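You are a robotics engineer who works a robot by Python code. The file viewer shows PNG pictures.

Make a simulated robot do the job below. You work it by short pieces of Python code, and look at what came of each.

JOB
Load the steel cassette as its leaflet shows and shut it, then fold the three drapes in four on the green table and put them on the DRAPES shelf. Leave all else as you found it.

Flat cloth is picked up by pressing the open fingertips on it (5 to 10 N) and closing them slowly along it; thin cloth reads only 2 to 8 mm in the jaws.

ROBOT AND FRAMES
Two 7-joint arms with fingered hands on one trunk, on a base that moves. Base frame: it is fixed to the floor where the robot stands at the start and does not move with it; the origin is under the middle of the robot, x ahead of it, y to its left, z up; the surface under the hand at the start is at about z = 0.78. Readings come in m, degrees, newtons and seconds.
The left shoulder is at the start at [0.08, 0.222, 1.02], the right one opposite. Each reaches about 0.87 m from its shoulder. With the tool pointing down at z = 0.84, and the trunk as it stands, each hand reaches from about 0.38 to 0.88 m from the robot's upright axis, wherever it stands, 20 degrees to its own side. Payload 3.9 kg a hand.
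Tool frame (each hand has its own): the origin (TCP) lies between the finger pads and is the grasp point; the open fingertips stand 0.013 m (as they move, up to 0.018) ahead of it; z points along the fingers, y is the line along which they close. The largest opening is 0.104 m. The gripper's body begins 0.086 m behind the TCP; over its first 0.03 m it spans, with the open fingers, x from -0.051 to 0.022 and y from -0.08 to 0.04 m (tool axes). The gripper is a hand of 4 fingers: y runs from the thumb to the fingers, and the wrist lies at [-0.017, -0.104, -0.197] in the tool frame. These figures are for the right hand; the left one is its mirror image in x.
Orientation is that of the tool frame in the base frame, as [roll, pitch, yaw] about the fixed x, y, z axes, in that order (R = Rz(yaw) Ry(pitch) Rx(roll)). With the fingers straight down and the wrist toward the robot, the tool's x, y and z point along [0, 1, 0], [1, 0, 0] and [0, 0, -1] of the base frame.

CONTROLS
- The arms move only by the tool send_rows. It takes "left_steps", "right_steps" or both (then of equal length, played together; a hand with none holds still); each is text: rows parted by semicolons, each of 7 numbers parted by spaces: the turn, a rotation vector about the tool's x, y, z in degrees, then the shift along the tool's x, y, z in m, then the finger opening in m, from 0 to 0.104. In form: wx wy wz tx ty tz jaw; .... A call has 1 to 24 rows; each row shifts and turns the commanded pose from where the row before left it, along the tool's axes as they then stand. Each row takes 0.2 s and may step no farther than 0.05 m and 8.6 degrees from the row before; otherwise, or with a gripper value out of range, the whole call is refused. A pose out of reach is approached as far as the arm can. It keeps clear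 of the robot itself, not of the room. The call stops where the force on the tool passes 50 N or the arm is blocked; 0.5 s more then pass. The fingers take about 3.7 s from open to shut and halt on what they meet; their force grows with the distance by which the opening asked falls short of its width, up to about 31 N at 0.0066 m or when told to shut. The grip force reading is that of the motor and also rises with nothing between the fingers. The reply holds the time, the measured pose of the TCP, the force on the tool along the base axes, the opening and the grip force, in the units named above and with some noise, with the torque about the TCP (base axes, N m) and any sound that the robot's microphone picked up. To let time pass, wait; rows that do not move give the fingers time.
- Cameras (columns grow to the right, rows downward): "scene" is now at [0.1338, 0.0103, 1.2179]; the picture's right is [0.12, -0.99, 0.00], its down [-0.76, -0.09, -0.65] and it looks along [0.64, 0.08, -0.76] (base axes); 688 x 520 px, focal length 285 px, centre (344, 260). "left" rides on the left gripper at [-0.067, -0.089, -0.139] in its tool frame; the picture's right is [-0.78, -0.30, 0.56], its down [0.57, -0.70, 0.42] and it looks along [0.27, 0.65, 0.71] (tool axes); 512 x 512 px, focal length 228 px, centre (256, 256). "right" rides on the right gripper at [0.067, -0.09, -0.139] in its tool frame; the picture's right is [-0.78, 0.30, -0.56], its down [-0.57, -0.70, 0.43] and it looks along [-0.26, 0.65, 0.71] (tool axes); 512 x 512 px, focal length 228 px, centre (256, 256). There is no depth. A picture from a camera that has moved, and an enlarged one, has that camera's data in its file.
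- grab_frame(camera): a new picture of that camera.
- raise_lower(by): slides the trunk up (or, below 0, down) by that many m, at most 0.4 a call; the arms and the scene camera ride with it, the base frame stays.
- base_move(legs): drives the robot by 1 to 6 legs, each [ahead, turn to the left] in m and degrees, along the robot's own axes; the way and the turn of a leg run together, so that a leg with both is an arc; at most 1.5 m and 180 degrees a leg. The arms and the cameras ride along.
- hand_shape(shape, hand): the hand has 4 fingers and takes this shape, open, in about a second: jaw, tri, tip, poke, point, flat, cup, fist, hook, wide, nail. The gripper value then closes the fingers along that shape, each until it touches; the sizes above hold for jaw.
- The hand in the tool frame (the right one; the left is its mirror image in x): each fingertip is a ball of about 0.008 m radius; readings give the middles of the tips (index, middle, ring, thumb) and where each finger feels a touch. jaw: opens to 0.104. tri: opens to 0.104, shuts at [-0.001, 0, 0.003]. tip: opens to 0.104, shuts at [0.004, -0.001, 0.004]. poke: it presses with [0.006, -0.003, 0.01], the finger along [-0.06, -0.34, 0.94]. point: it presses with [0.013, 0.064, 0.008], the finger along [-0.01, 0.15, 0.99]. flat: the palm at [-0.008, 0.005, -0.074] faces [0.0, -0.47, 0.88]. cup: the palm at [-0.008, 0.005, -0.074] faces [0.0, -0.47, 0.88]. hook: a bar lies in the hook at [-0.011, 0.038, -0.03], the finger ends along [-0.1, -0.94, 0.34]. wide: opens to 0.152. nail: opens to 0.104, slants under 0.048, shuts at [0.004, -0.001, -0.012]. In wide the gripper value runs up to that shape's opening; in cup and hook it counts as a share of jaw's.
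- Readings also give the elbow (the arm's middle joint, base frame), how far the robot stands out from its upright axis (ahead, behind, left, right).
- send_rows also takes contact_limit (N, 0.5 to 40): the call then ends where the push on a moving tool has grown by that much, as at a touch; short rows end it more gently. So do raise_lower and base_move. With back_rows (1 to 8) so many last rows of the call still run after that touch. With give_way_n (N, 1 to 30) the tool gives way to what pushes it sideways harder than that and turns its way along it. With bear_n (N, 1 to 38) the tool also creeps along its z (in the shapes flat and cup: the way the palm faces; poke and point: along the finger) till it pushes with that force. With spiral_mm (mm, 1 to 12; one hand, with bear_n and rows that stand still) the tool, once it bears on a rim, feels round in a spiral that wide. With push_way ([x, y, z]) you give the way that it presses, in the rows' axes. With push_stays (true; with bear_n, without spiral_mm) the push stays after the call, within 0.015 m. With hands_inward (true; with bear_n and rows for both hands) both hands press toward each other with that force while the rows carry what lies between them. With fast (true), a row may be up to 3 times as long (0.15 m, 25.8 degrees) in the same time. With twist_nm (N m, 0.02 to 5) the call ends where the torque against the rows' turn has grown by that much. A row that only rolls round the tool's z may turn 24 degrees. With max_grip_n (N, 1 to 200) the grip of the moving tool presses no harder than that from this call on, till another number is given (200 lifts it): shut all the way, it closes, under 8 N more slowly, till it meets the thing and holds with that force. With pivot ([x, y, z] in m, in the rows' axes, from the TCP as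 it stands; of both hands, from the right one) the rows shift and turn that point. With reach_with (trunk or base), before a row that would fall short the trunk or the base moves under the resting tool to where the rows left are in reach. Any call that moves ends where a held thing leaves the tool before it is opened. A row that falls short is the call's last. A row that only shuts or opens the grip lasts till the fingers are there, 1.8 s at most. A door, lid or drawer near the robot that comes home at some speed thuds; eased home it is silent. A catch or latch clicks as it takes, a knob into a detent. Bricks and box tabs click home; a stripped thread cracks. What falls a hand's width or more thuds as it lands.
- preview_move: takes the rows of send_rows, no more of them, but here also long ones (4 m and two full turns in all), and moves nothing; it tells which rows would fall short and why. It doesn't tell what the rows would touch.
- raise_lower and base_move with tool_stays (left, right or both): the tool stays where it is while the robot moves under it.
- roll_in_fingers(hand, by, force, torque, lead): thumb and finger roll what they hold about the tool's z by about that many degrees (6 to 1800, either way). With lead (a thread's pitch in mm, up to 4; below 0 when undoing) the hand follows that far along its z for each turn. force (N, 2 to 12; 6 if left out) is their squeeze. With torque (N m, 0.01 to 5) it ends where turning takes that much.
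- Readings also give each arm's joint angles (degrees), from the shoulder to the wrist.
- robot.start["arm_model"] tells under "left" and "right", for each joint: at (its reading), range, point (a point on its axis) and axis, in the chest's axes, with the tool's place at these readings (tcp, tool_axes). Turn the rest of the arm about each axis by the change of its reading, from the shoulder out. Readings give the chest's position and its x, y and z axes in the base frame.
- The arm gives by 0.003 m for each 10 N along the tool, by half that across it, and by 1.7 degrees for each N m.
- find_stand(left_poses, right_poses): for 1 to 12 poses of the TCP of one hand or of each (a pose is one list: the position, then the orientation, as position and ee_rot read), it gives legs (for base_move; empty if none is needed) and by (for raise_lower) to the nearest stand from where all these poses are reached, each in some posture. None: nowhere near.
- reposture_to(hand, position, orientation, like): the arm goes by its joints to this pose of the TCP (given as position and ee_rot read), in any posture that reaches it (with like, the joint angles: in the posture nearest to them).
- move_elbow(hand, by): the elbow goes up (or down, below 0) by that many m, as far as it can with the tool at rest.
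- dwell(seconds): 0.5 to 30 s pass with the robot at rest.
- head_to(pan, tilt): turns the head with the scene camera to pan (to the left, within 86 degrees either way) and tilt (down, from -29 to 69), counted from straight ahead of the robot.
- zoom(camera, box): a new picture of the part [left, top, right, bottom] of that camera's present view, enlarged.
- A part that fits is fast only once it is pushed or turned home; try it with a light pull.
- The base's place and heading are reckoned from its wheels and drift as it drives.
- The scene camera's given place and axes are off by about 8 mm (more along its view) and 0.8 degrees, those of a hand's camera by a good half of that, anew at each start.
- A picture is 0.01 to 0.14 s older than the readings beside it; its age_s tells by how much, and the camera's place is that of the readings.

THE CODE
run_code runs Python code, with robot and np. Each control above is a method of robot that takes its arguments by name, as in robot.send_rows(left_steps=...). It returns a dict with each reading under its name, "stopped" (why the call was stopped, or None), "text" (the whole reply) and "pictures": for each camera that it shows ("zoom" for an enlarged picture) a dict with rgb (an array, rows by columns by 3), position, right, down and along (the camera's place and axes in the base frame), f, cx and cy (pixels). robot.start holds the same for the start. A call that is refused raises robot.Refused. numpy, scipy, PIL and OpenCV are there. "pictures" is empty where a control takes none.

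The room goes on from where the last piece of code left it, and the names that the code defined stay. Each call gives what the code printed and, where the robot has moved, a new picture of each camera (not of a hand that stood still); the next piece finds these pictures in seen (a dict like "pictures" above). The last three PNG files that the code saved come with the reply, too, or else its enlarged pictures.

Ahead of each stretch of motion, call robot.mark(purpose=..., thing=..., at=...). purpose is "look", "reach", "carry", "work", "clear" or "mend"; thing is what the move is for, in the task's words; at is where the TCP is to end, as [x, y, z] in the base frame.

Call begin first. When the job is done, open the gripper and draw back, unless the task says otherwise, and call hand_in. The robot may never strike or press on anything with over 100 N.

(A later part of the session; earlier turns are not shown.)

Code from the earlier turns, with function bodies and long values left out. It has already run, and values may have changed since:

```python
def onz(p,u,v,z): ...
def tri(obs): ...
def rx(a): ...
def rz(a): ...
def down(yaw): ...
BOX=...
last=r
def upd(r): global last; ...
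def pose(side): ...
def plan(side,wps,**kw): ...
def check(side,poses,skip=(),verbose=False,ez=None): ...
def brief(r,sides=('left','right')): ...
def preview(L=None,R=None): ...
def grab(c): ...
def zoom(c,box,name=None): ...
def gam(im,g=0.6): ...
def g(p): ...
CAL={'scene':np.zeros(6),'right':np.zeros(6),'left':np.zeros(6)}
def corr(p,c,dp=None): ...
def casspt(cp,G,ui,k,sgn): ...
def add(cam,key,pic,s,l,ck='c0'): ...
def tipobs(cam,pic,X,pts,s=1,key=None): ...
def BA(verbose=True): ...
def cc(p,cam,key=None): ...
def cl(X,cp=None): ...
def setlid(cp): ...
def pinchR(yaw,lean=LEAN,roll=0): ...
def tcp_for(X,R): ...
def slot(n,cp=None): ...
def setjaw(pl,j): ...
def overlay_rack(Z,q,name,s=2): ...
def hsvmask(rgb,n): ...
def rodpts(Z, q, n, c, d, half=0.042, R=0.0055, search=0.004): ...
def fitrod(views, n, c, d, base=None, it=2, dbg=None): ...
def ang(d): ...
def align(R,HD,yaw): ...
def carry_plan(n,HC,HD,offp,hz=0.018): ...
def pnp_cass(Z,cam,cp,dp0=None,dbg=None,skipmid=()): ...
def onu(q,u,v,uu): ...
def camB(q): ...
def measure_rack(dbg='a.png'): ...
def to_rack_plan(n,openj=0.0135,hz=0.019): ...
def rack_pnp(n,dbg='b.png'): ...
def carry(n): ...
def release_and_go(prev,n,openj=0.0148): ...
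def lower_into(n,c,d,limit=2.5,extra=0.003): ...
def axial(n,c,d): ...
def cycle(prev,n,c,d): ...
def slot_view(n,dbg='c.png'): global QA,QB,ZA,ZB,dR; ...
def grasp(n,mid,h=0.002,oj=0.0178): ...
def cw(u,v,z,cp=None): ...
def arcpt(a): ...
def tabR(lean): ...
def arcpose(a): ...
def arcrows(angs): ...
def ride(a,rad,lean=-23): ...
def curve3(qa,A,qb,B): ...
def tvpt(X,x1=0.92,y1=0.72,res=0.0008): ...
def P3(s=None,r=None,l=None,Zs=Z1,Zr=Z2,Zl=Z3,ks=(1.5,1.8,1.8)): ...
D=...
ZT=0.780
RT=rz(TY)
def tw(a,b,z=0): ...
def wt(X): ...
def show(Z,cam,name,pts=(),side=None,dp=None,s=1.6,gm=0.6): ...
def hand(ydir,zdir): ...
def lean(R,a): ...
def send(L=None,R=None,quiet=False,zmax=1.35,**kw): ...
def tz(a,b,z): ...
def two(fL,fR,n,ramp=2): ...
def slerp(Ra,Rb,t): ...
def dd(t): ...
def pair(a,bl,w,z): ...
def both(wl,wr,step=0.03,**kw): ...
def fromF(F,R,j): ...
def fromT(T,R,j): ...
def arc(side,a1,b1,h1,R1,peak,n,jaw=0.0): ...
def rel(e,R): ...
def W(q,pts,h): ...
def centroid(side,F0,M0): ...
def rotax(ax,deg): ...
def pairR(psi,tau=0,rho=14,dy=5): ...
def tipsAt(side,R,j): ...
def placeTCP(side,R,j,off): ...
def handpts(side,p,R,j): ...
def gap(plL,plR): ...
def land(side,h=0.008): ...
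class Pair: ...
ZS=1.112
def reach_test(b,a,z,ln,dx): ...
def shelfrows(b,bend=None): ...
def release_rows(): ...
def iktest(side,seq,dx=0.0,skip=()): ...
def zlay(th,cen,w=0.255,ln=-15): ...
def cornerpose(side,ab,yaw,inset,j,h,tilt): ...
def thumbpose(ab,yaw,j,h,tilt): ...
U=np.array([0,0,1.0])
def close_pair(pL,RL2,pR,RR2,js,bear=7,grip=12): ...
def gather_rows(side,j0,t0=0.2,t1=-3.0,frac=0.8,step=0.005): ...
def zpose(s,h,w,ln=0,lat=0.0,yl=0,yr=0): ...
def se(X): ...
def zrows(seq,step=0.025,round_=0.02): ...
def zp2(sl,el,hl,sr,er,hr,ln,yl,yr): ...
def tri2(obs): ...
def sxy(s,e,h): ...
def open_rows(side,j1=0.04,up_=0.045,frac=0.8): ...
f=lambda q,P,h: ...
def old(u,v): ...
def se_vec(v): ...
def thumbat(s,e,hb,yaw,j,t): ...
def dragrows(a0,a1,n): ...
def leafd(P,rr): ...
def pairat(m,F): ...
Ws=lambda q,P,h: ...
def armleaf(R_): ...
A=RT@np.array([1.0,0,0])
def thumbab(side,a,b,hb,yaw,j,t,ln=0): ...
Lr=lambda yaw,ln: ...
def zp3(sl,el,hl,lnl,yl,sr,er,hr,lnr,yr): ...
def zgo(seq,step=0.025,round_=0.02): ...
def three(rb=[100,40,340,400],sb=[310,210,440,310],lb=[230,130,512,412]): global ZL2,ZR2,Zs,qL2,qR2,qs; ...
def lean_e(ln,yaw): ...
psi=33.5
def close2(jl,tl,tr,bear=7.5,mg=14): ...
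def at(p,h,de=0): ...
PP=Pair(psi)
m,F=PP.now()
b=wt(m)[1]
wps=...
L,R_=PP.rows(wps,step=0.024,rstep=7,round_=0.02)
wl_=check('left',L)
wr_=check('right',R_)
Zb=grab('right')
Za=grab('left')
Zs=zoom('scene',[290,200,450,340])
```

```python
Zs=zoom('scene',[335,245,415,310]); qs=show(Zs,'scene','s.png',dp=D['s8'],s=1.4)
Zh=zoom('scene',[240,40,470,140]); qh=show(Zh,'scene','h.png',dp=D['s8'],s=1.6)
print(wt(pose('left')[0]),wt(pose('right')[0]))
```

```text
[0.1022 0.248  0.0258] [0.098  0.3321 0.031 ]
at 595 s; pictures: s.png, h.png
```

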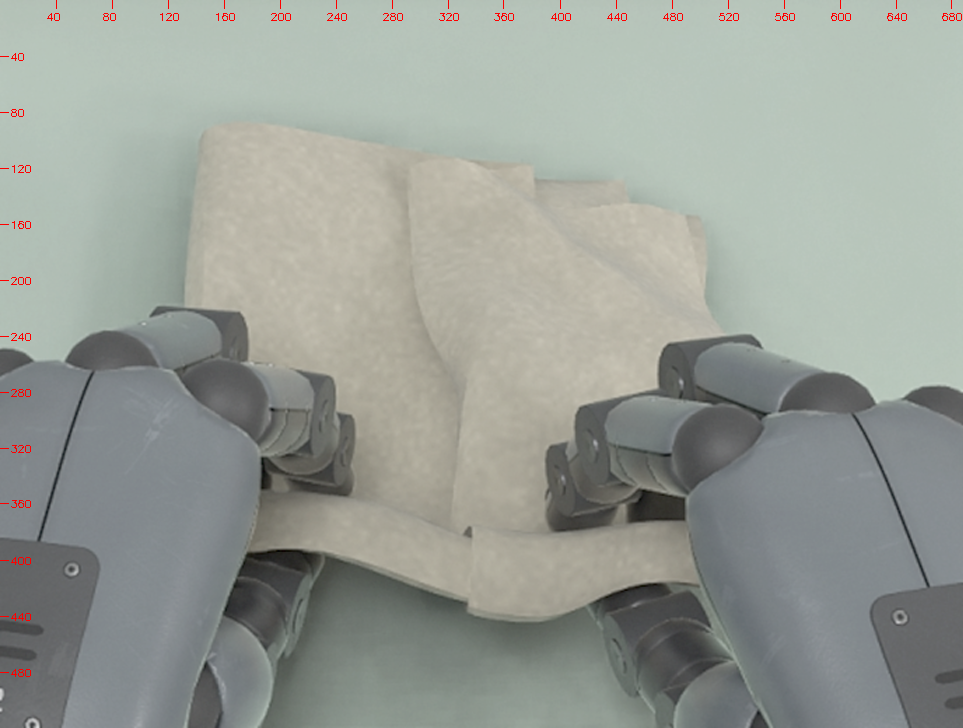

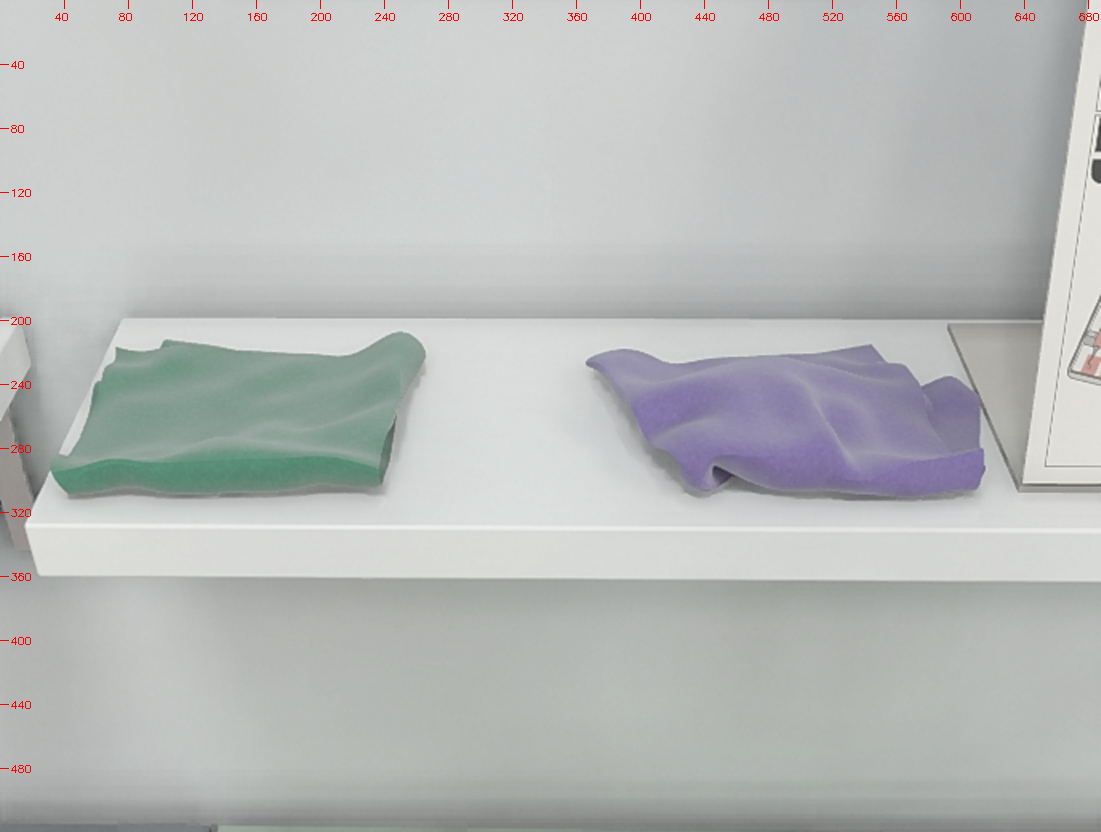

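```python
print('beige',W(qs,np.array([(203,130),(185,305),(703,218),(722,335),(625,182)])/1.4,0.008))
print('green',Ws(qh,np.array([(382,484),(395,415),(425,355),(70,494)])/1.6,0.008))
print('purple',Ws(qh,np.array([(700,492),(650,445),(630,402),(586,362),(872,346),(980,400),(980,487)])/1.6,0.01))
print('shelf',Ws(qh,np.array([(26,524),(122,319),(1020,490),(948,325)])/1.6,0.0))
m,F=PP.now(); b=wt(m)[1]
wps=[(tw(0.135,b,0.095),lean(down(93),-26)),(tw(0.2,b-0.01,0.20),lean(down(93),-24)),(tz(0.27,0.24,1.24),lean(down(93),-42)),(tz(0.32,0.225,1.30),lean(down(93),-48))]
L,R_=PP.rows(wps,step=0.036,rstep=7,round_=0.03)
print(len(L),gap(L,R_).min()); wl_=check('left',L); wr_=check('right',R_); preview(L,R_)
```

```text
beige [[0.23, 0.236], [0.177, 0.232], [0.205, 0.358], [0.17, 0.359], [0.216, 0.34]]
green [[0.402, 0.163], [0.475, 0.165], [0.548, 0.176], [0.391, 0.02]]
purple [[0.39, 0.31], [0.438, 0.29], [0.486, 0.282], [0.534, 0.261], [0.554, 0.413], [0.489, 0.457], [0.396, 0.439]]
shelf [[0.379, -0.0], [0.618, 0.0], [0.415, 0.464], [0.611, 0.465]]
18 0.023
end q [ 51.  27. -25. 105.   4. -52.  49.] {'table': (0.048, 'hand', 0), 'shelf': (0.123, 'hand', 9), 'shelf2': (0.235, 'hand', 11), 'wall': (0.274, 'hand', 17), 'cass': (0.259, 'hand', 0), 'model': (0.148, 'fore', 7), 'leaflet': (0.293, 'hand', 16), 'leaflet2': (0.243, 'hand', 17)}
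end q [ 58.  43. -38. 108.   4. -53.  63.] {'table': (0.053, 'hand', 0), 'shelf': (0.128, 'hand', 9), 'shelf2': (0.353, 'hand', 11), 'wall': (0.28, 'hand', 17), 'cass': (0.135, 'hand', 0), 'model': (0.33, 'cam', 0), 'leaflet': (0.176, 'hand', 17), 'leaflet2': (0.37, 'hand', 17)}
every row is in reach
left fingertips at the last pose, as now bent (base frame): [[0.587, 0.432, 1.304], [0.59, 0.45, 1.3], [0.537, 0.489, 1.326], [0.578, 0.44, 1.29]]
right fingertips at the last pose, as now bent (base frame): [[0.586, 0.369, 1.31], [0.591, 0.351, 1.307], [0.539, 0.311, 1.334], [0.577, 0.36, 1.297]]
at 595 s; pictures: scene
```

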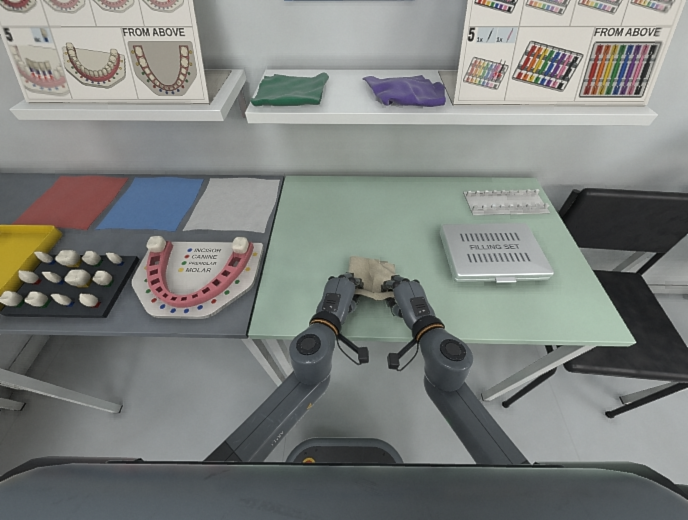

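```python
wps=[(tw(0.135,b,0.095),lean(down(93),-26)),(tw(0.2,b-0.01,0.20),lean(down(93),-24)),(tz(0.27,0.236,1.24),lean(down(93),-42)),(tz(0.32,0.222,1.305),lean(down(93),-48))]
L,R_=PP.rows(wps,step=0.034,rstep=7,round_=0.03)
robot.mark(purpose='carry',thing='beige drape',at=R_[-1][0].tolist())
r=send(L=L,R=R_,max_grip_n=13)
print(last['left_fingertips'],last['right_fingertips'])
print([l for l in r['text'].split('\n') if l.startswith(('robot x','chest','trunk','stands'))])
```

```text
t=599.2 stop=None
 left p=[0.5805, 0.4447, 1.3034] rot=[124.6, 9.5, 75.1] F=[-1.3, 0.1, 0.7] M=[0.1, 0.05, 0.07] open=0.0013 grip=6.0 q=[50.8, 25.5, -23.6, 105.4, 4.5, -52.9, 47.3] elbow=[0.186, 0.679, 1.077]
 right p=[0.5804, 0.3623, 1.3073] rot=[125.1, -4.4, 109.0] F=[0.3, 1.4, -0.7] M=[0.04, -0.06, -0.23] open=0.0067 grip=13.6 q=[58.8, 43.3, -38.3, 107.3, 4.9, -53.0, 64.4] elbow=[0.228, 0.0231, 1.143]
  | left joints allow a turn about the tool's z of: [50.0, -30.0]
  | right joints allow a turn about the tool's z of: [40.0, -50.0]
[[-0.0074, 0.0083, 0.0036], [0.0114, 0.0068, 0.0036], [0.0301, -0.0043, -0.0633], [-0.001, -0.008, 0.0027]] [[0.0086, 0.0113, 0.003], [-0.0111, 0.0089, 0.0035], [-0.0298, -0.0041, -0.0637], [0.001, -0.0061, 0.001]]
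['trunk travel left (down, up): [-0.668, 0.272]', 'robot x, y, heading: [-0.121, 0.3654, 3.3]', 'stands out: [0.73, 0.24, 0.37, 0.44]', 'chest position: [-0.1214, 0.363, 1.2146]', 'chest axes: [[0.9982, 0.0594, -0.0004], [-0.0594, 0.9982, 0.0001], [0.0004, 0.0, 1.0]]']
at 599 s; pictures: scene, right, left
```

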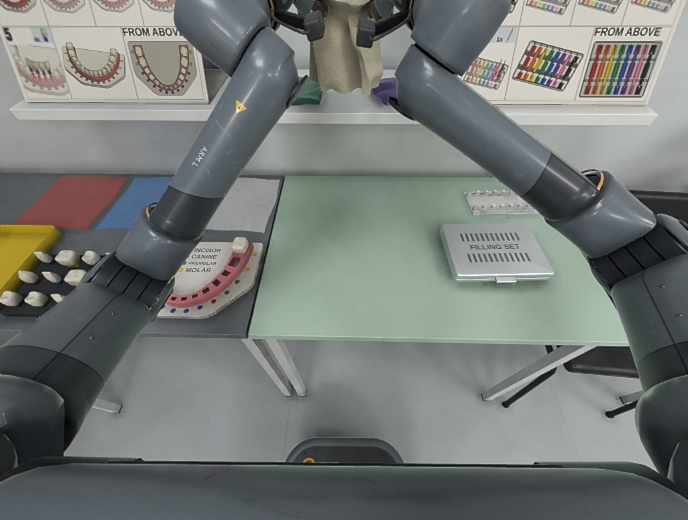

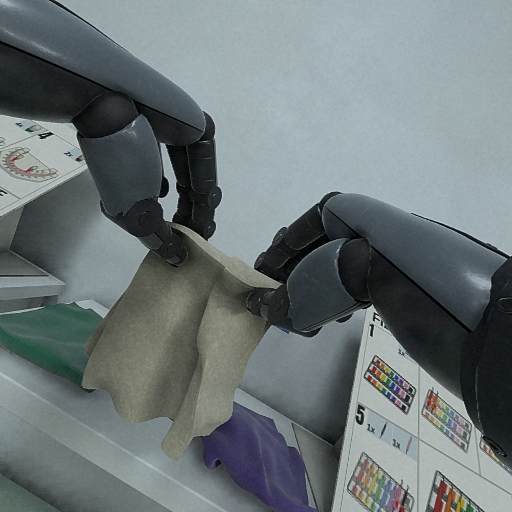

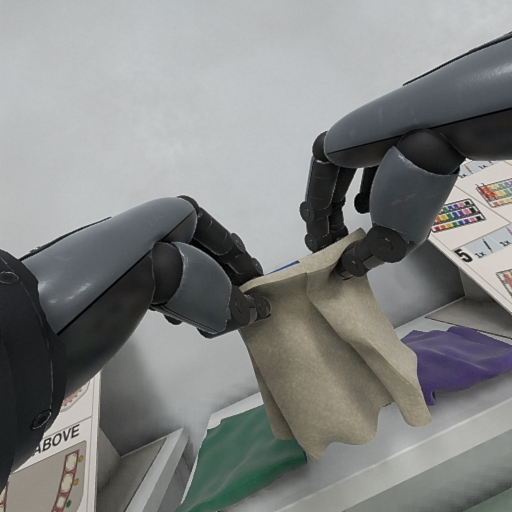

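```python
m,F=PP.now()
robot.mark(purpose='carry',thing='beige drape',at=(pose('right')[0]+A*0.09).tolist())
r=robot.base_move(legs=[[0.09,0]]); upd(r); brief(r)
print([l for l in r['text'].split('\n') if l.startswith(('robot x','chest','trunk','stands'))])
r=robot.head_to(pan=0,tilt=30); upd(r)
Zh=zoom('scene',[200,20,490,260]); qh=show(Zh,'scene','h.png',dp=D['s8'],s=1.5)
print(wt(pose('left')[0]),wt(pose('right')[0]))
```

```text
t=601.1 stop=None
 left p=[0.6734, 0.4494, 1.3018] rot=[124.7, 9.6, 75.0] F=[-0.5, -0.1, 1.3] M=[0.12, 0.17, 0.04] open=0.0013 grip=5.8 q=[50.7, 25.5, -23.6, 105.4, 4.4, -52.8, 47.3] elbow=[0.2781, 0.684, 1.0768]
 right p=[0.6733, 0.3673, 1.306] rot=[125.1, -4.5, 109.1] F=[0.6, 1.6, -0.8] M=[0.04, -0.05, -0.22] open=0.0067 grip=13.1 q=[58.8, 43.3, -38.3, 107.3, 4.9, -53.0, 64.4] elbow=[0.319, 0.0267, 1.1429]
['trunk travel left (down, up): [-0.667, 0.273]', 'robot x, y, heading: [-0.0282, 0.3679, 3.6]', 'stands out: [0.73, 0.24, 0.37, 0.44]', 'chest position: [-0.0287, 0.3681, 1.2143]', 'chest axes: [[0.9982, 0.0591, -0.0015], [-0.0591, 0.9983, 0.0], [0.0015, 0.0001, 1.0]]']
[0.4133 0.1816 0.5228] [0.4088 0.264  0.5273]
at 603 s; pictures: scene, right, left, h.png
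```

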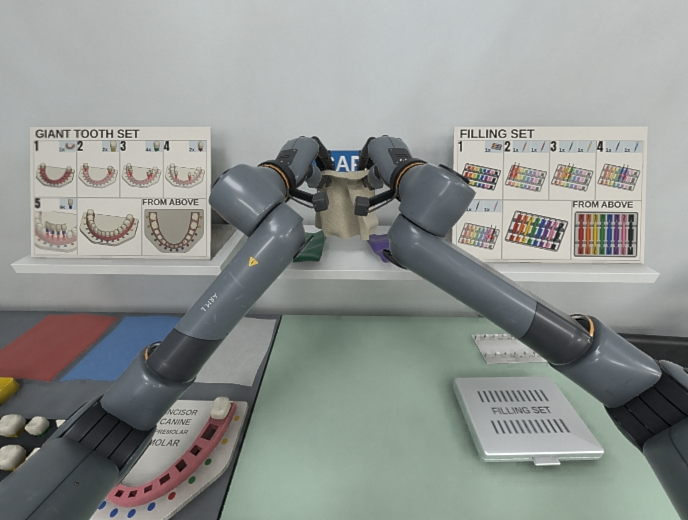

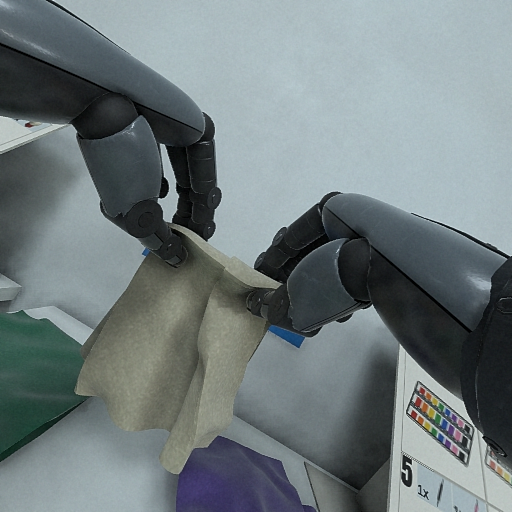

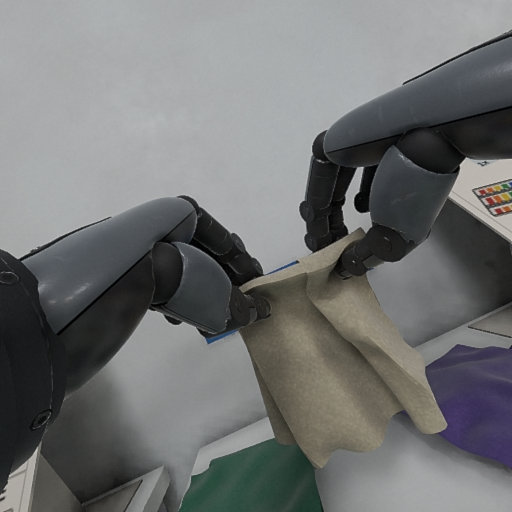

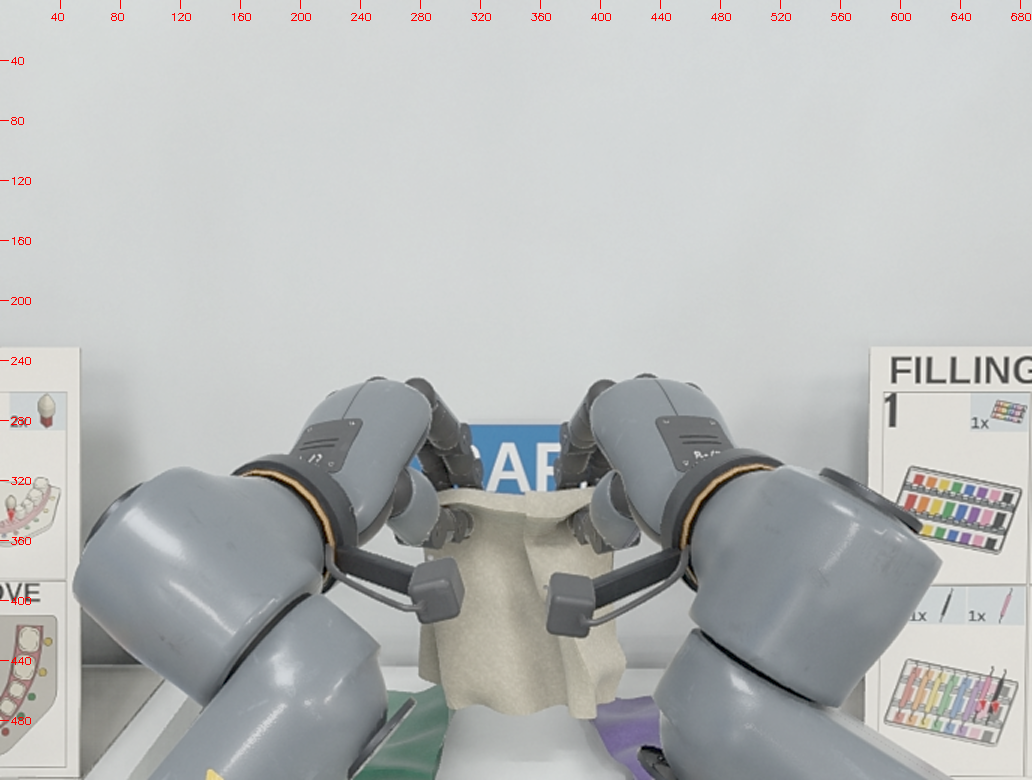

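```python
Zh=zoom('scene',[280,200,500,300]); qh=show(Zh,'scene','h.png',dp=D['s8'],s=1.6)
qb=corr(seen['right'],CAL['right']); qa=corr(seen['left'],CAL['left'])
print('R: leaflet foot far-left',Ws(qb,[(305,462)],0.002),'green near-right etc',Ws(qb,[(0,460),(85,397)],0.008))
print('L: leaflet foot far-left',Ws(qa,[(469,328)],0.002),'green right edge',Ws(qa,[(322,511),(314,470)],0.008))
X=tri([(qb,176,474),(qa,440,432)]); print('bottom',wt(X[0]),X[0][2]-ZS,X[1])
X=tri([(qb,76,392),(qa,320,468)]); print('bottom',wt(X[0]),X[0][2]-ZS,X[1])
bb=0.222
def shelfrows2(b):
    return PP.rows([(tz(0.52,b,ZS+0.185),lean(down(93),-48)),(tz(0.557,b,ZS+0.165),lean(down(93),-48)),(tz(0.548,b,ZS+0.135),lean(down(93),-47)),(tz(0.492,b,ZS+0.085),lean(down(93),-43)),(tz(0.428,b,ZS+0.030),lean(down(93),-38))],step=0.026,rstep=7,round_=0.015)
L,R_=shelfrows2(bb)
print(len(L),gap(L,R_).min()); wl_=check('left',L); wr_=check('right',R_); preview(L,R_)
```

```text
R: leaflet foot far-left [[0.607, 0.471]] green near-right etc [[0.405, 0.167], [0.487, 0.167]]
L: leaflet foot far-left [[0.588, 0.449]] green right edge [[0.439, 0.159], [0.478, 0.162]]
bottom [0.4538 0.2826 0.3454] 0.013448457552323267 [0.0035, 0.0035]
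bottom [0.4391 0.1724 0.3731] 0.04106725515982346 [0.0021, 0.0021]
15 0.023
end q [ 38.  22. -27. 101.   0. -46.  48.] {'table': (0.173, 'elbow', 14), 'shelf': (0.037, 'hand', 14), 'shelf2': (0.139, 'neck', 12), 'wall': (0.04, 'hand', 6), 'cass': (0.464, 'cam', 14), 'model': (0.111, 'elbow', 14), 'leaflet': (0.254, 'cam', 6), 'leaflet2': (0.152, 'wrist', 6)}
end q [ 46.  38. -42. 102.  -2. -47.  68.] {'table': (0.23, 'elbow', 14), 'shelf': (0.042, 'hand', 14), 'shelf2': (0.283, 'cam', 10), 'wall': (0.046, 'hand', 6), 'cass': (0.234, 'elbow', 14), 'model': (0.413, 'cam', 14), 'leaflet': (0.091, 'wrist', 6), 'leaflet2': (0.325, 'cam', 6)}
every row is in reach
left fingertips at the last pose, as now bent (base frame): [[0.695, 0.441, 1.145], [0.698, 0.46, 1.14], [0.65, 0.499, 1.175], [0.684, 0.449, 1.133]]
right fingertips at the last pose, as now bent (base frame): [[0.696, 0.379, 1.15], [0.7, 0.361, 1.146], [0.654, 0.321, 1.182], [0.685, 0.37, 1.139]]
at 605 s; pictures: scene, h.png
```

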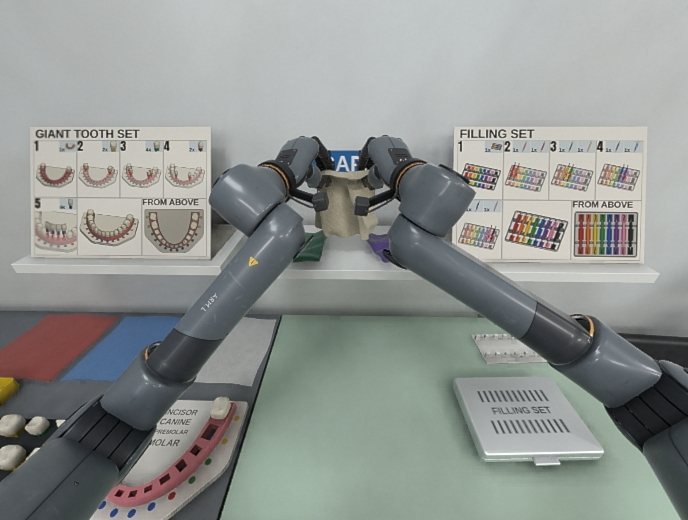

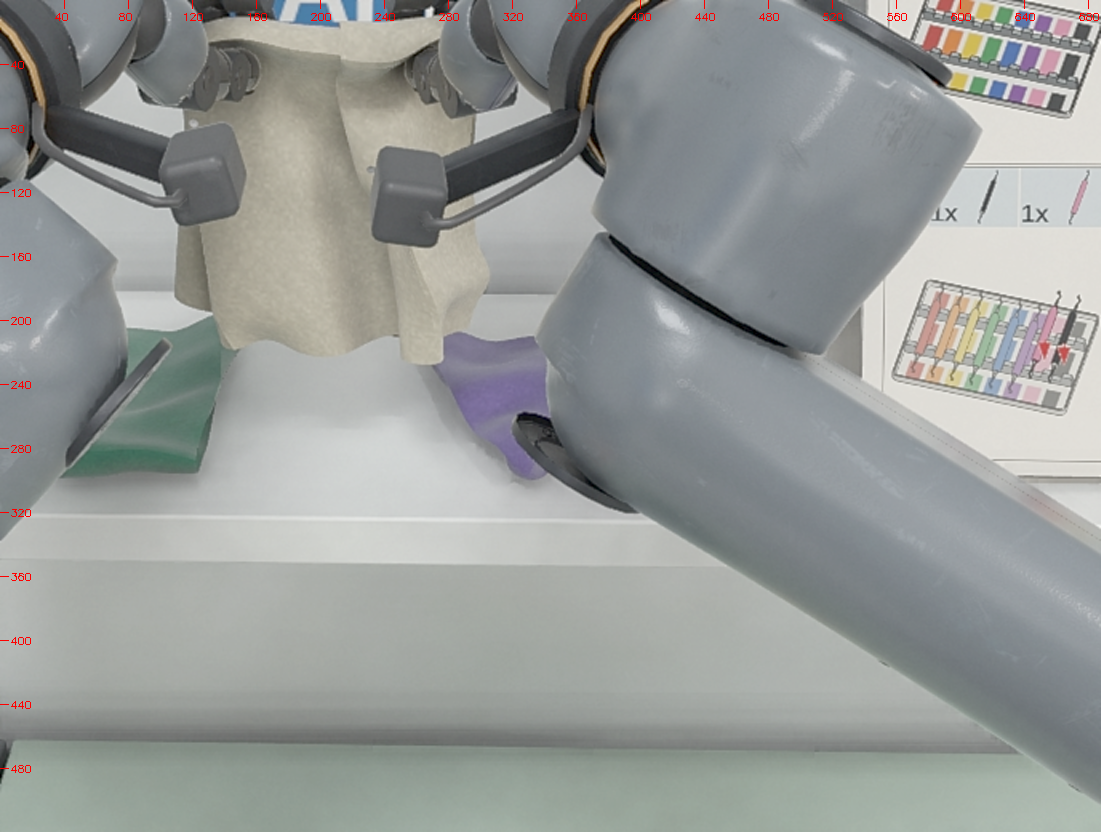

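```python
def ona(q,u,v,a):
    p0=np.array(q['position']); X=onz(q,u,v,p0[2]-0.1); w0=wt(p0); w1=wt(X); t=(a-w0[0])/(w1[0]-w0[0]); return (w0+t*(w1-w0)).round(3)
for uv in [(330,355),(422,363),(225,348),(178,298),(488,275)]:
    print(uv,[ (ona(qh,uv[0]/1.6,uv[1]/1.6,a)-np.array([0,0,ZS-ZT])).round(3).tolist() for a in (0.41,0.44)])
print('front edge',Ws(qh,np.array([(100,515),(600,519)])/1.6,0.0),'back',Ws(qh,np.array([(520,295)])/1.6,0.0))
print('green',Ws(qh,np.array([(200,470),(218,400)])/1.6,0.008),'purple',Ws(qh,np.array([(530,480),(465,410),(437,368)])/1.6,0.008))
```

```text
(330, 355) [[0.41, 0.224, 0.062], [0.44, 0.224, 0.047]]
(422, 363) [[0.41, 0.264, 0.058], [0.44, 0.266, 0.043]]
(225, 348) [[0.41, 0.178, 0.065], [0.44, 0.175, 0.05]]
(178, 298) [[0.41, 0.159, 0.088], [0.44, 0.155, 0.075]]
(488, 275) [[0.41, 0.29, 0.1], [0.44, 0.294, 0.087]]
front edge [[0.375, 0.124], [0.375, 0.342]] back [[0.614, 0.332]]
green [[0.401, 0.166], [0.468, 0.168]] purple [[0.395, 0.313], [0.459, 0.289], [0.504, 0.278]]
at 605 s; pictures: none, as the robot has not moved
```

```python
L,R_=shelfrows2(0.222)
robot.mark(purpose='carry',thing='beige drape',at=R_[-1][0].tolist())
r=send(L=L,R=R_,max_grip_n=13)
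Zh=zoom('scene',[260,200,460,320]); qh=show(Zh,'scene','h.png',dp=D['s8'],s=1.6)
print(wt(pose('left')[0])-[0,0,ZS-ZT],wt(pose('right')[0])-[0,0,ZS-ZT])
```

```text
t=608.8 stop=None
 left p=[0.6881, 0.4506, 1.1394] rot=[134.7, 11.8, 76.6] F=[-1.1, 0.2, 0.6] M=[0.08, -0.01, 0.04] open=0.0 grip=5.3 q=[37.5, 21.8, -27.3, 100.8, 0.7, -45.5, 47.3] elbow=[0.2312, 0.6778, 1.018]
 right p=[0.6884, 0.3696, 1.1441] rot=[135.0, -7.6, 107.9] F=[0.3, 1.1, -0.6] M=[0.01, -0.05, -0.17] open=0.0067 grip=13.0 q=[45.6, 37.9, -42.0, 102.5, -2.2, -47.2, 67.4] elbow=[0.2879, 0.0318, 1.075]
  | left joints allow a turn about the tool's z of: [50.0, -30.0]
  | right joints allow a turn about the tool's z of: [40.0, -350.0]
[0.4302 0.1812 0.0274] [0.4263 0.2621 0.0321]
at 609 s; pictures: scene, right, left, h.png
```

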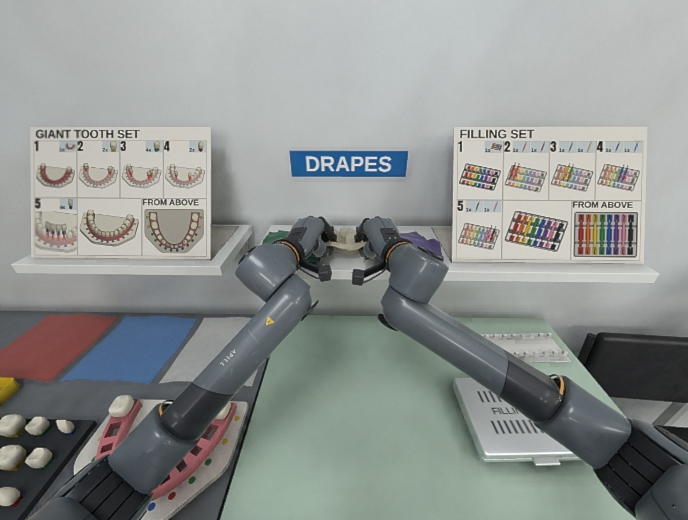

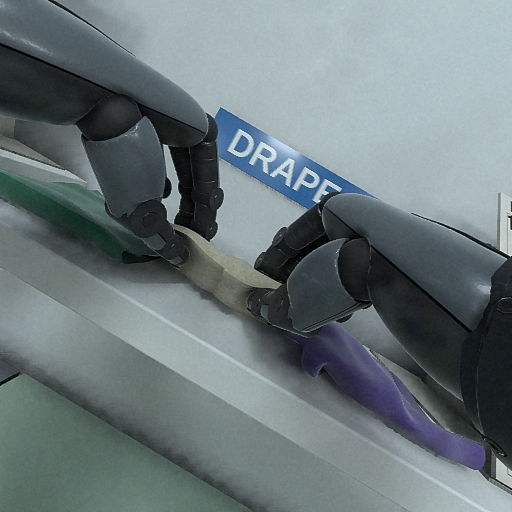

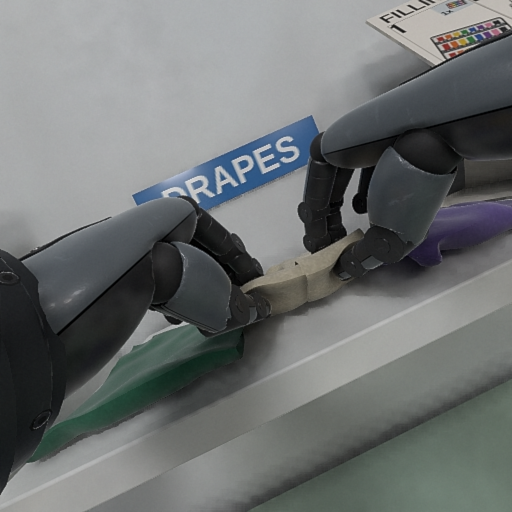

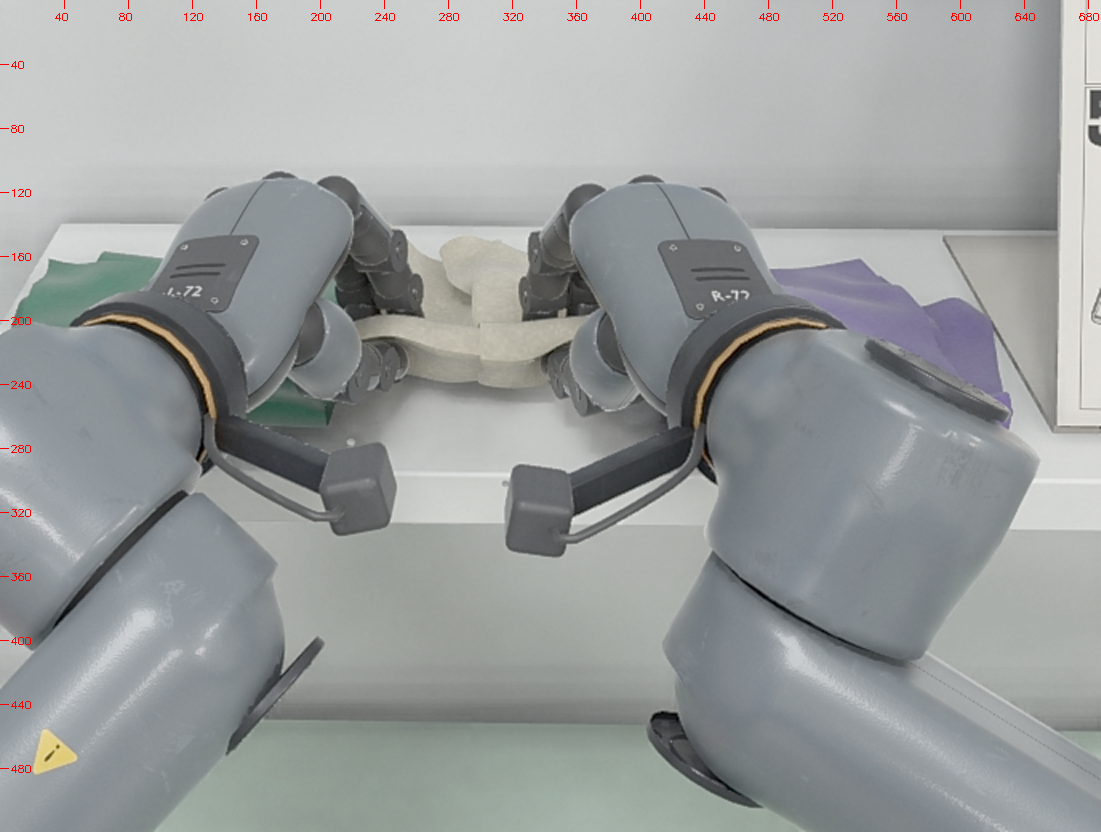

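```python
m,F=PP.now()
seq=[(-0.005,-0.002,0.0),(-0.010,-0.002,0.0),(-0.013,0.002,0.018),(-0.018,0.006,0.027),(-0.026,0.010,0.034),(-0.040,0.014,0.038),(-0.062,0.020,0.04),(-0.085,0.028,0.04),(-0.10,0.034,0.04)]
L=[(m+A*da+U*dz+F@PP.oL,F@PP.RL,j) for da,dz,j in seq]; R_=[(m+A*da+U*dz+F@PP.oR,F@PP.RR,j) for da,dz,j in seq]
for sd,pl_ in (('left',L),('right',R_)):
    for x in [(*pose(sd),0.0)]+pl_:
        P_,rr_=handpts(sd,*x); w=np.array([wt(p) for p in P_]); hb=P_[:,2]-ZS-rr_
        ok=w[:,0]+rr_>0.376; i=np.argmin(np.where(ok,hb,9)); print(sd,i,w[i,:2].round(3),round(hb[i],3),'| finger',w[4,0].round(3),round(hb[4],3))
```

```text
left 11 [0.426 0.182] 0.01 | finger 0.441 0.02
left 11 [0.421 0.181] 0.009 | finger 0.436 0.018
left 11 [0.416 0.181] 0.009 | finger 0.431 0.018
left 11 [0.406 0.181] 0.006 | finger 0.434 0.028
left 11 [0.398 0.181] 0.007 | finger 0.432 0.036
left 11 [0.387 0.18 ] 0.009 | finger 0.427 0.042
left 11 [0.372 0.18 ] 0.011 | finger 0.414 0.047
left 4 [0.393 0.173] 0.054 | finger 0.393 0.054
left 4 [0.37  0.173] 0.062 | finger 0.37 0.062
left 0 [0.349 0.195] 0.073 | finger 0.355 0.068
right 11 [0.422 0.262] 0.015 | finger 0.437 0.025
right 11 [0.417 0.262] 0.012 | finger 0.432 0.023
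right 11 [0.412 0.262] 0.012 | finger 0.427 0.023
right 11 [0.403 0.263] 0.01 | finger 0.43 0.033
right 11 [0.394 0.264] 0.011 | finger 0.428 0.04
right 11 [0.384 0.264] 0.012 | finger 0.423 0.047
right 11 [0.369 0.264] 0.015 | finger 0.41 0.052
right 4 [0.389 0.27 ] 0.059 | finger 0.389 0.059
right 0 [0.36  0.248] 0.07 | finger 0.366 0.067
right 0 [0.345 0.248] 0.076 | finger 0.351 0.073
at 609 s; pictures: none, as the robot has not moved
```

```python
robot.mark(purpose='clear',thing='beige drape',at=R_[-1][0].tolist())
r=send(L=L,R=R_)
Zh=zoom('scene',[255,200,465,300]); qh=show(Zh,'scene','h.png',dp=D['s8'],s=1.6)
Zb=grab('right'); qb=show(Zb,'right','r.png',s=1.8)
Za=grab('left'); qa=show(Za,'left','l.png',s=1.8)
```

```text
t=611.4 stop=None
 left p=[0.588, 0.4451, 1.1734] rot=[134.7, 11.7, 76.5] F=[-1.0, 0.1, 0.4] M=[0.08, -0.01, 0.04] open=0.0394 grip=0.0 q=[30.1, 24.5, -27.9, 123.4, -1.4, -60.4, 48.3] elbow=[0.1979, 0.6958, 0.9982]
 right p=[0.5886, 0.363, 1.1771] rot=[135.0, -7.5, 107.8] F=[0.4, 1.3, -0.8] M=[0.02, -0.07, -0.18] open=0.0389 grip=0.0 q=[39.9, 43.9, -40.0, 125.1, -1.5, -62.0, 67.7] elbow=[0.2641, -0.001, 1.0709]
  | left joints allow a turn about the tool's z of: [250.0, -30.0]
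  | right joints allow a turn about the tool's z of: [40.0, -60.0]
at 611 s; pictures: scene, right, left, h.png, r.png, l.png
```

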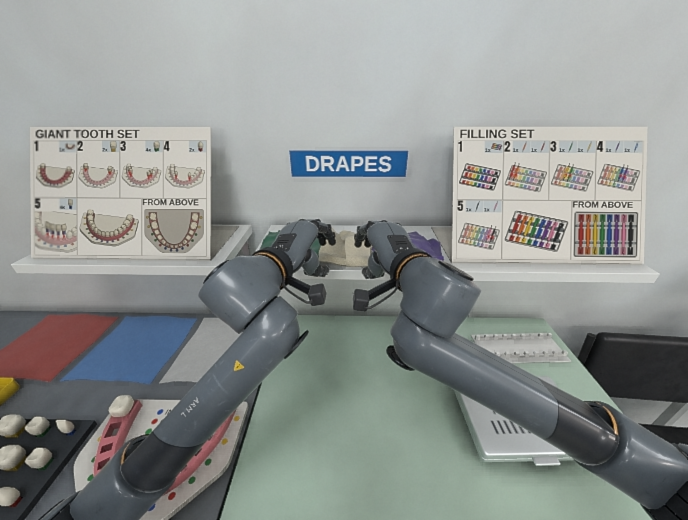

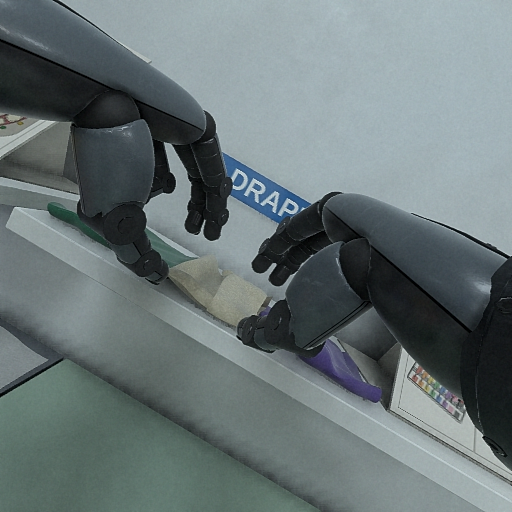

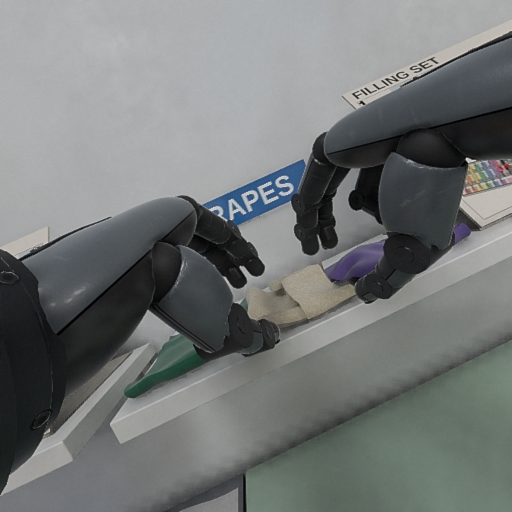

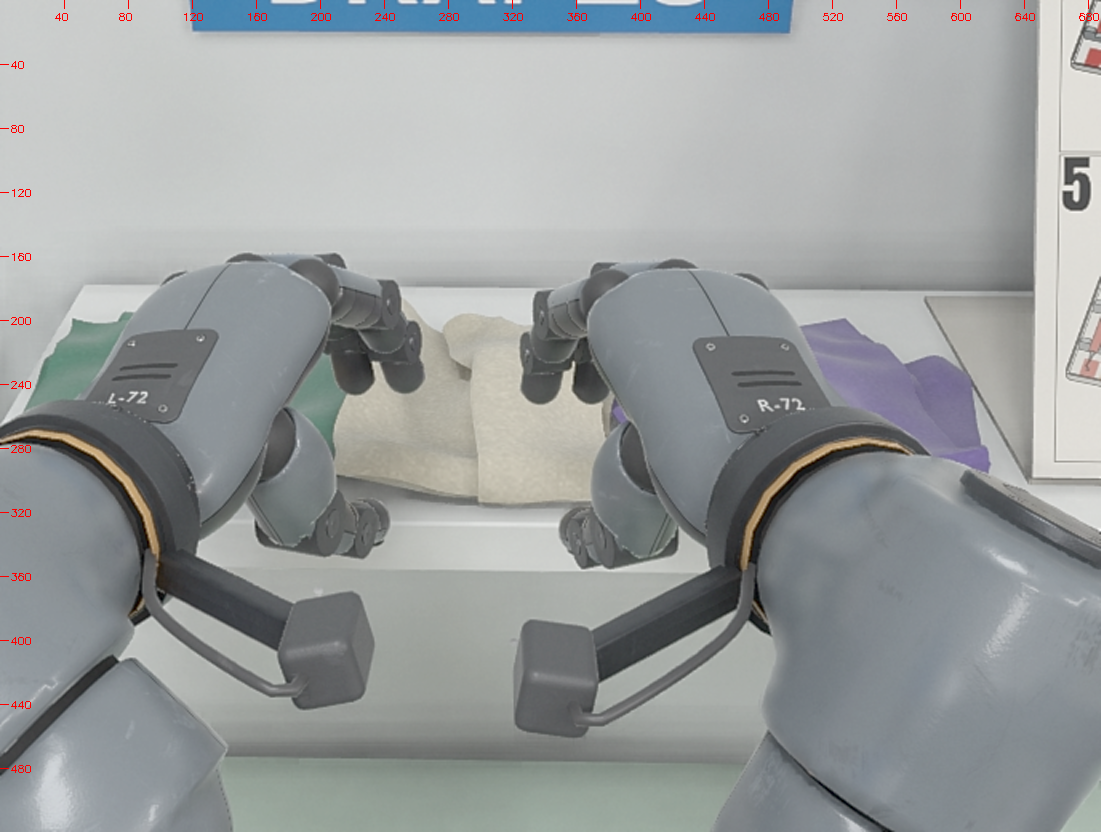

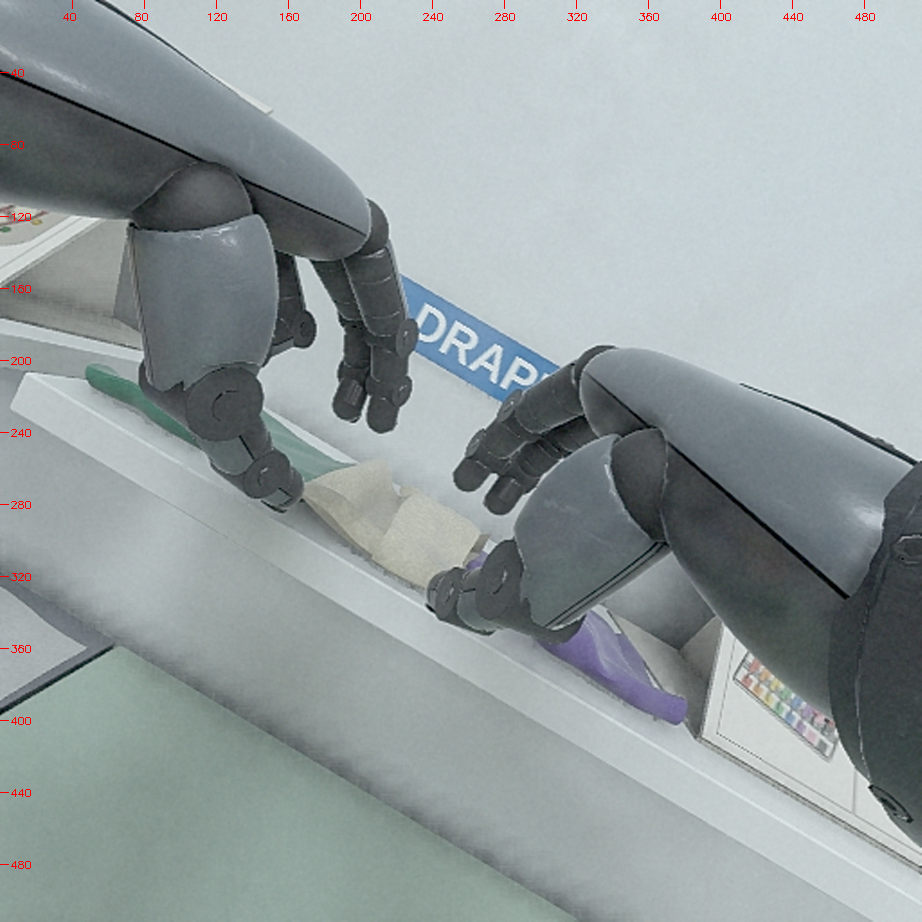

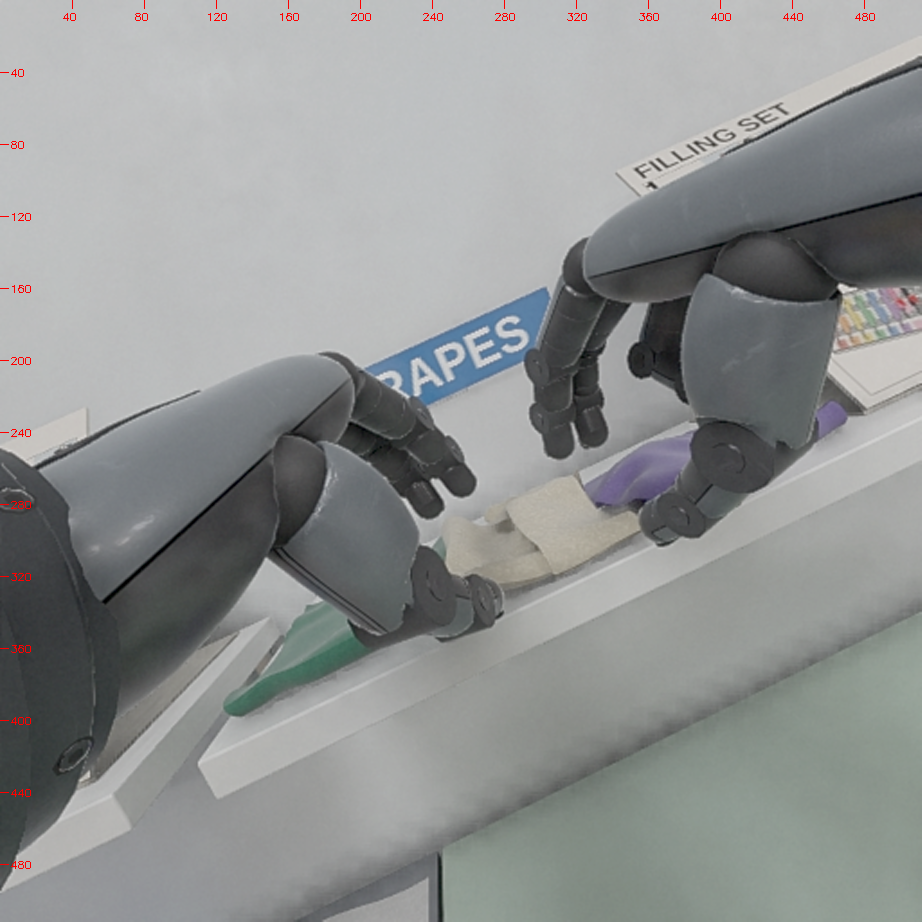

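```python
print({k:(np.round(wt(v[0]),3).tolist(),np.round(v[2],3).tolist()) for k,v in BOX.items()})
def Rmend(yaw,t): return down(yaw)@rx(t)
for yaw,t in ((50,-20),(50,-30),(35,-25),(65,-30)):
    R0_=Rmend(yaw,t)
    print(yaw,t,'z',(RT.T@R0_[:,2]).round(2))
    for b_ in (0.405,0.44):
        x=(tz(0.545,b_,ZS+0.015),R0_,0.0)
        P_,rr_=handpts('left',*x); w=np.array([wt(p) for p in P_])
        print('  b',b_,'max b+r',(w[:,1]+rr_).max().round(3),'max a+r',(w[:,0]+rr_).max().round(3),'leaf',np.round(np.min(leafd(P_,rr_)),3))
    check('left',plan('left',[(tz(0.47,0.33,ZS+0.12),R0_,0.0),(tz(0.545,0.405,ZS+0.04),R0_,0.0),(tz(0.545,0.44,ZS+0.015),R0_,0.0)]))
```

```text
{'table': ([0.3, 0.0, -0.02], [0.3, 0.9, 0.02]), 'shelf': ([0.5, 0.445, 0.319], [0.121, 0.445, 0.014]), 'shelf2': ([0.495, -0.35, 0.32], [0.115, 0.32, 0.016]), 'wall': ([0.71, -0.0, 0.3], [0.1, 2.0, 1.0]), 'cass': ([0.249, 0.63, 0.017], [0.094, 0.126, 0.017]), 'model': ([0.15, -0.163, 0.02], [0.13, 0.14, 0.045]), 'leaflet': ([0.52, 0.674, 0.52], [0.105, 0.21, 0.19]), 'leaflet2': ([0.52, -0.318, 0.52], [0.105, 0.22, 0.19])}
50 -20 z [ 0.25 -0.23 -0.94]
  b 0.405 max b+r 0.443 max a+r 0.593 leaf 0.021
  b 0.44 max b+r 0.478 max a+r 0.593 leaf -0.014
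7 [0.7707 0.2725 1.1964] [103.   5. -60.  21.  91. -45.  -9.] 0.002
8 [0.7934 0.252  1.1734] [101.   3. -64.  21.  91. -37.  -7.] 0.016
9 [0.8114 0.2282 1.1498] [ 99.   1. -70.  21.  91. -31.  -2.] 0.031
10 [0.8157 0.2085 1.1344] [ 99.  -1. -74.  21.  91. -27.   2.] 0.039
11 [0.8163 0.1981 1.127 ] [ 98.  -2. -77.  21.  91. -25.   4.] 0.042
end q [ 98.  -2. -77.  21.  91. -25.   4.] {'table': (0.166, 'elbow', 0), 'shelf': (0.031, 'hand', 11), 'shelf2': (0.192, 'hand', 0), 'wall': (0.056, 'hand', 9), 'cass': (0.379, 'hand', 11), 'model': (0.107, 'elbow', 0), 'leaflet': (0.019, 'hand', 11), 'leaflet2': (0.239, 'hand', 0)}
50 -30 z [ 0.37 -0.34 -0.87]
  b 0.405 max b+r 0.436 max a+r 0.584 leaf 0.028
  b 0.44 max b+r 0.471 max a+r 0.584 leaf -0.007
8 [0.7935 0.2519 1.1733] [ 98.   3. -59.  21.  91. -31. -13.] 0.003
9 [0.8115 0.2282 1.1497] [ 97.   1. -66.  21.  91. -24.  -7.] 0.018
10 [0.8157 0.2085 1.1344] [ 96.  -1. -72.  21.  91. -19.  -2.] 0.026
11 [0.8163 0.1981 1.127 ] [ 96.  -2. -76.  21.  91. -17.   2.] 0.03
end q [ 96.  -2. -76.  21.  91. -17.   2.] {'table': (0.164, 'elbow', 0), 'shelf': (0.031, 'hand', 11), 'shelf2': (0.191, 'hand', 0), 'wall': (0.049, 'hand', 8), 'cass': (0.376, 'cam', 11), 'model': (0.106, 'elbow', 0), 'leaflet': (0.018, 'hand', 11), 'leaflet2': (0.238, 'wrist', 4)}
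35 -25 z [ 0.22 -0.36 -0.91]
  b 0.405 max b+r 0.441 max a+r 0.593 leaf 0.023
  b 0.44 max b+r 0.476 max a+r 0.593 leaf -0.012
8 [0.7697 0.2734 1.1975] [ 99.   6. -39.  21.  91. -49. -34.] 0.009
9 [0.7927 0.2526 1.1741] [ 97.   4. -42.  21.  91. -42. -34.] 0.023
10 [0.8113 0.2286 1.1502] [ 95.   2. -45.  21.  91. -35. -32.] 0.038
11 [0.8157 0.2087 1.1345] [ 94.  -0. -48.  21.  91. -32. -30.] 0.045
12 [0.8163 0.1981 1.127 ] [ 94.  -1. -50.  21.  91. -30. -29.] 0.048
end q [ 94.  -1. -50.  21.  91. -30. -29.] {'table': (0.164, 'elbow', 0), 'shelf': (0.032, 'hand', 12), 'shelf2': (0.19, 'hand', 0), 'wall': (0.065, 'hand', 10), 'cass': (0.376, 'hand', 12), 'model': (0.106, 'elbow', 0), 'leaflet': (0.02, 'hand', 12), 'leaflet2': (0.206, 'wrist', 5)}
65 -30 z [ 0.44 -0.23 -0.87]
  b 0.405 max b+r 0.434 max a+r 0.576 leaf 0.029
  b 0.44 max b+r 0.469 max a+r 0.576 leaf -0.006
9 [0.8115 0.2282 1.1497] [ 102.   -2. -105.   21.   89.  -18.   39.] 0.01
10 [0.8157 0.2085 1.1344] [ 102.   -5. -116.   21.   89.  -14.   50.] 0.019
11 [0.8163 0.1981 1.127 ] [ 102.   -6. -123.   21.   89.  -12.   56.] 0.023
end q [ 102.   -6. -123.   21.   89.  -12.   56.] {'table': (0.164, 'elbow', 0), 'shelf': (0.031, 'hand', 11), 'shelf2': (0.192, 'hand', 0), 'wall': (0.043, 'hand', 9), 'cass': (0.366, 'cap', 11), 'model': (0.105, 'elbow', 0), 'leaflet': (0.016, 'hand', 11), 'leaflet2': (0.24, 'hand', 0)}
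at 611 s; pictures: none, as the robot has not moved
```

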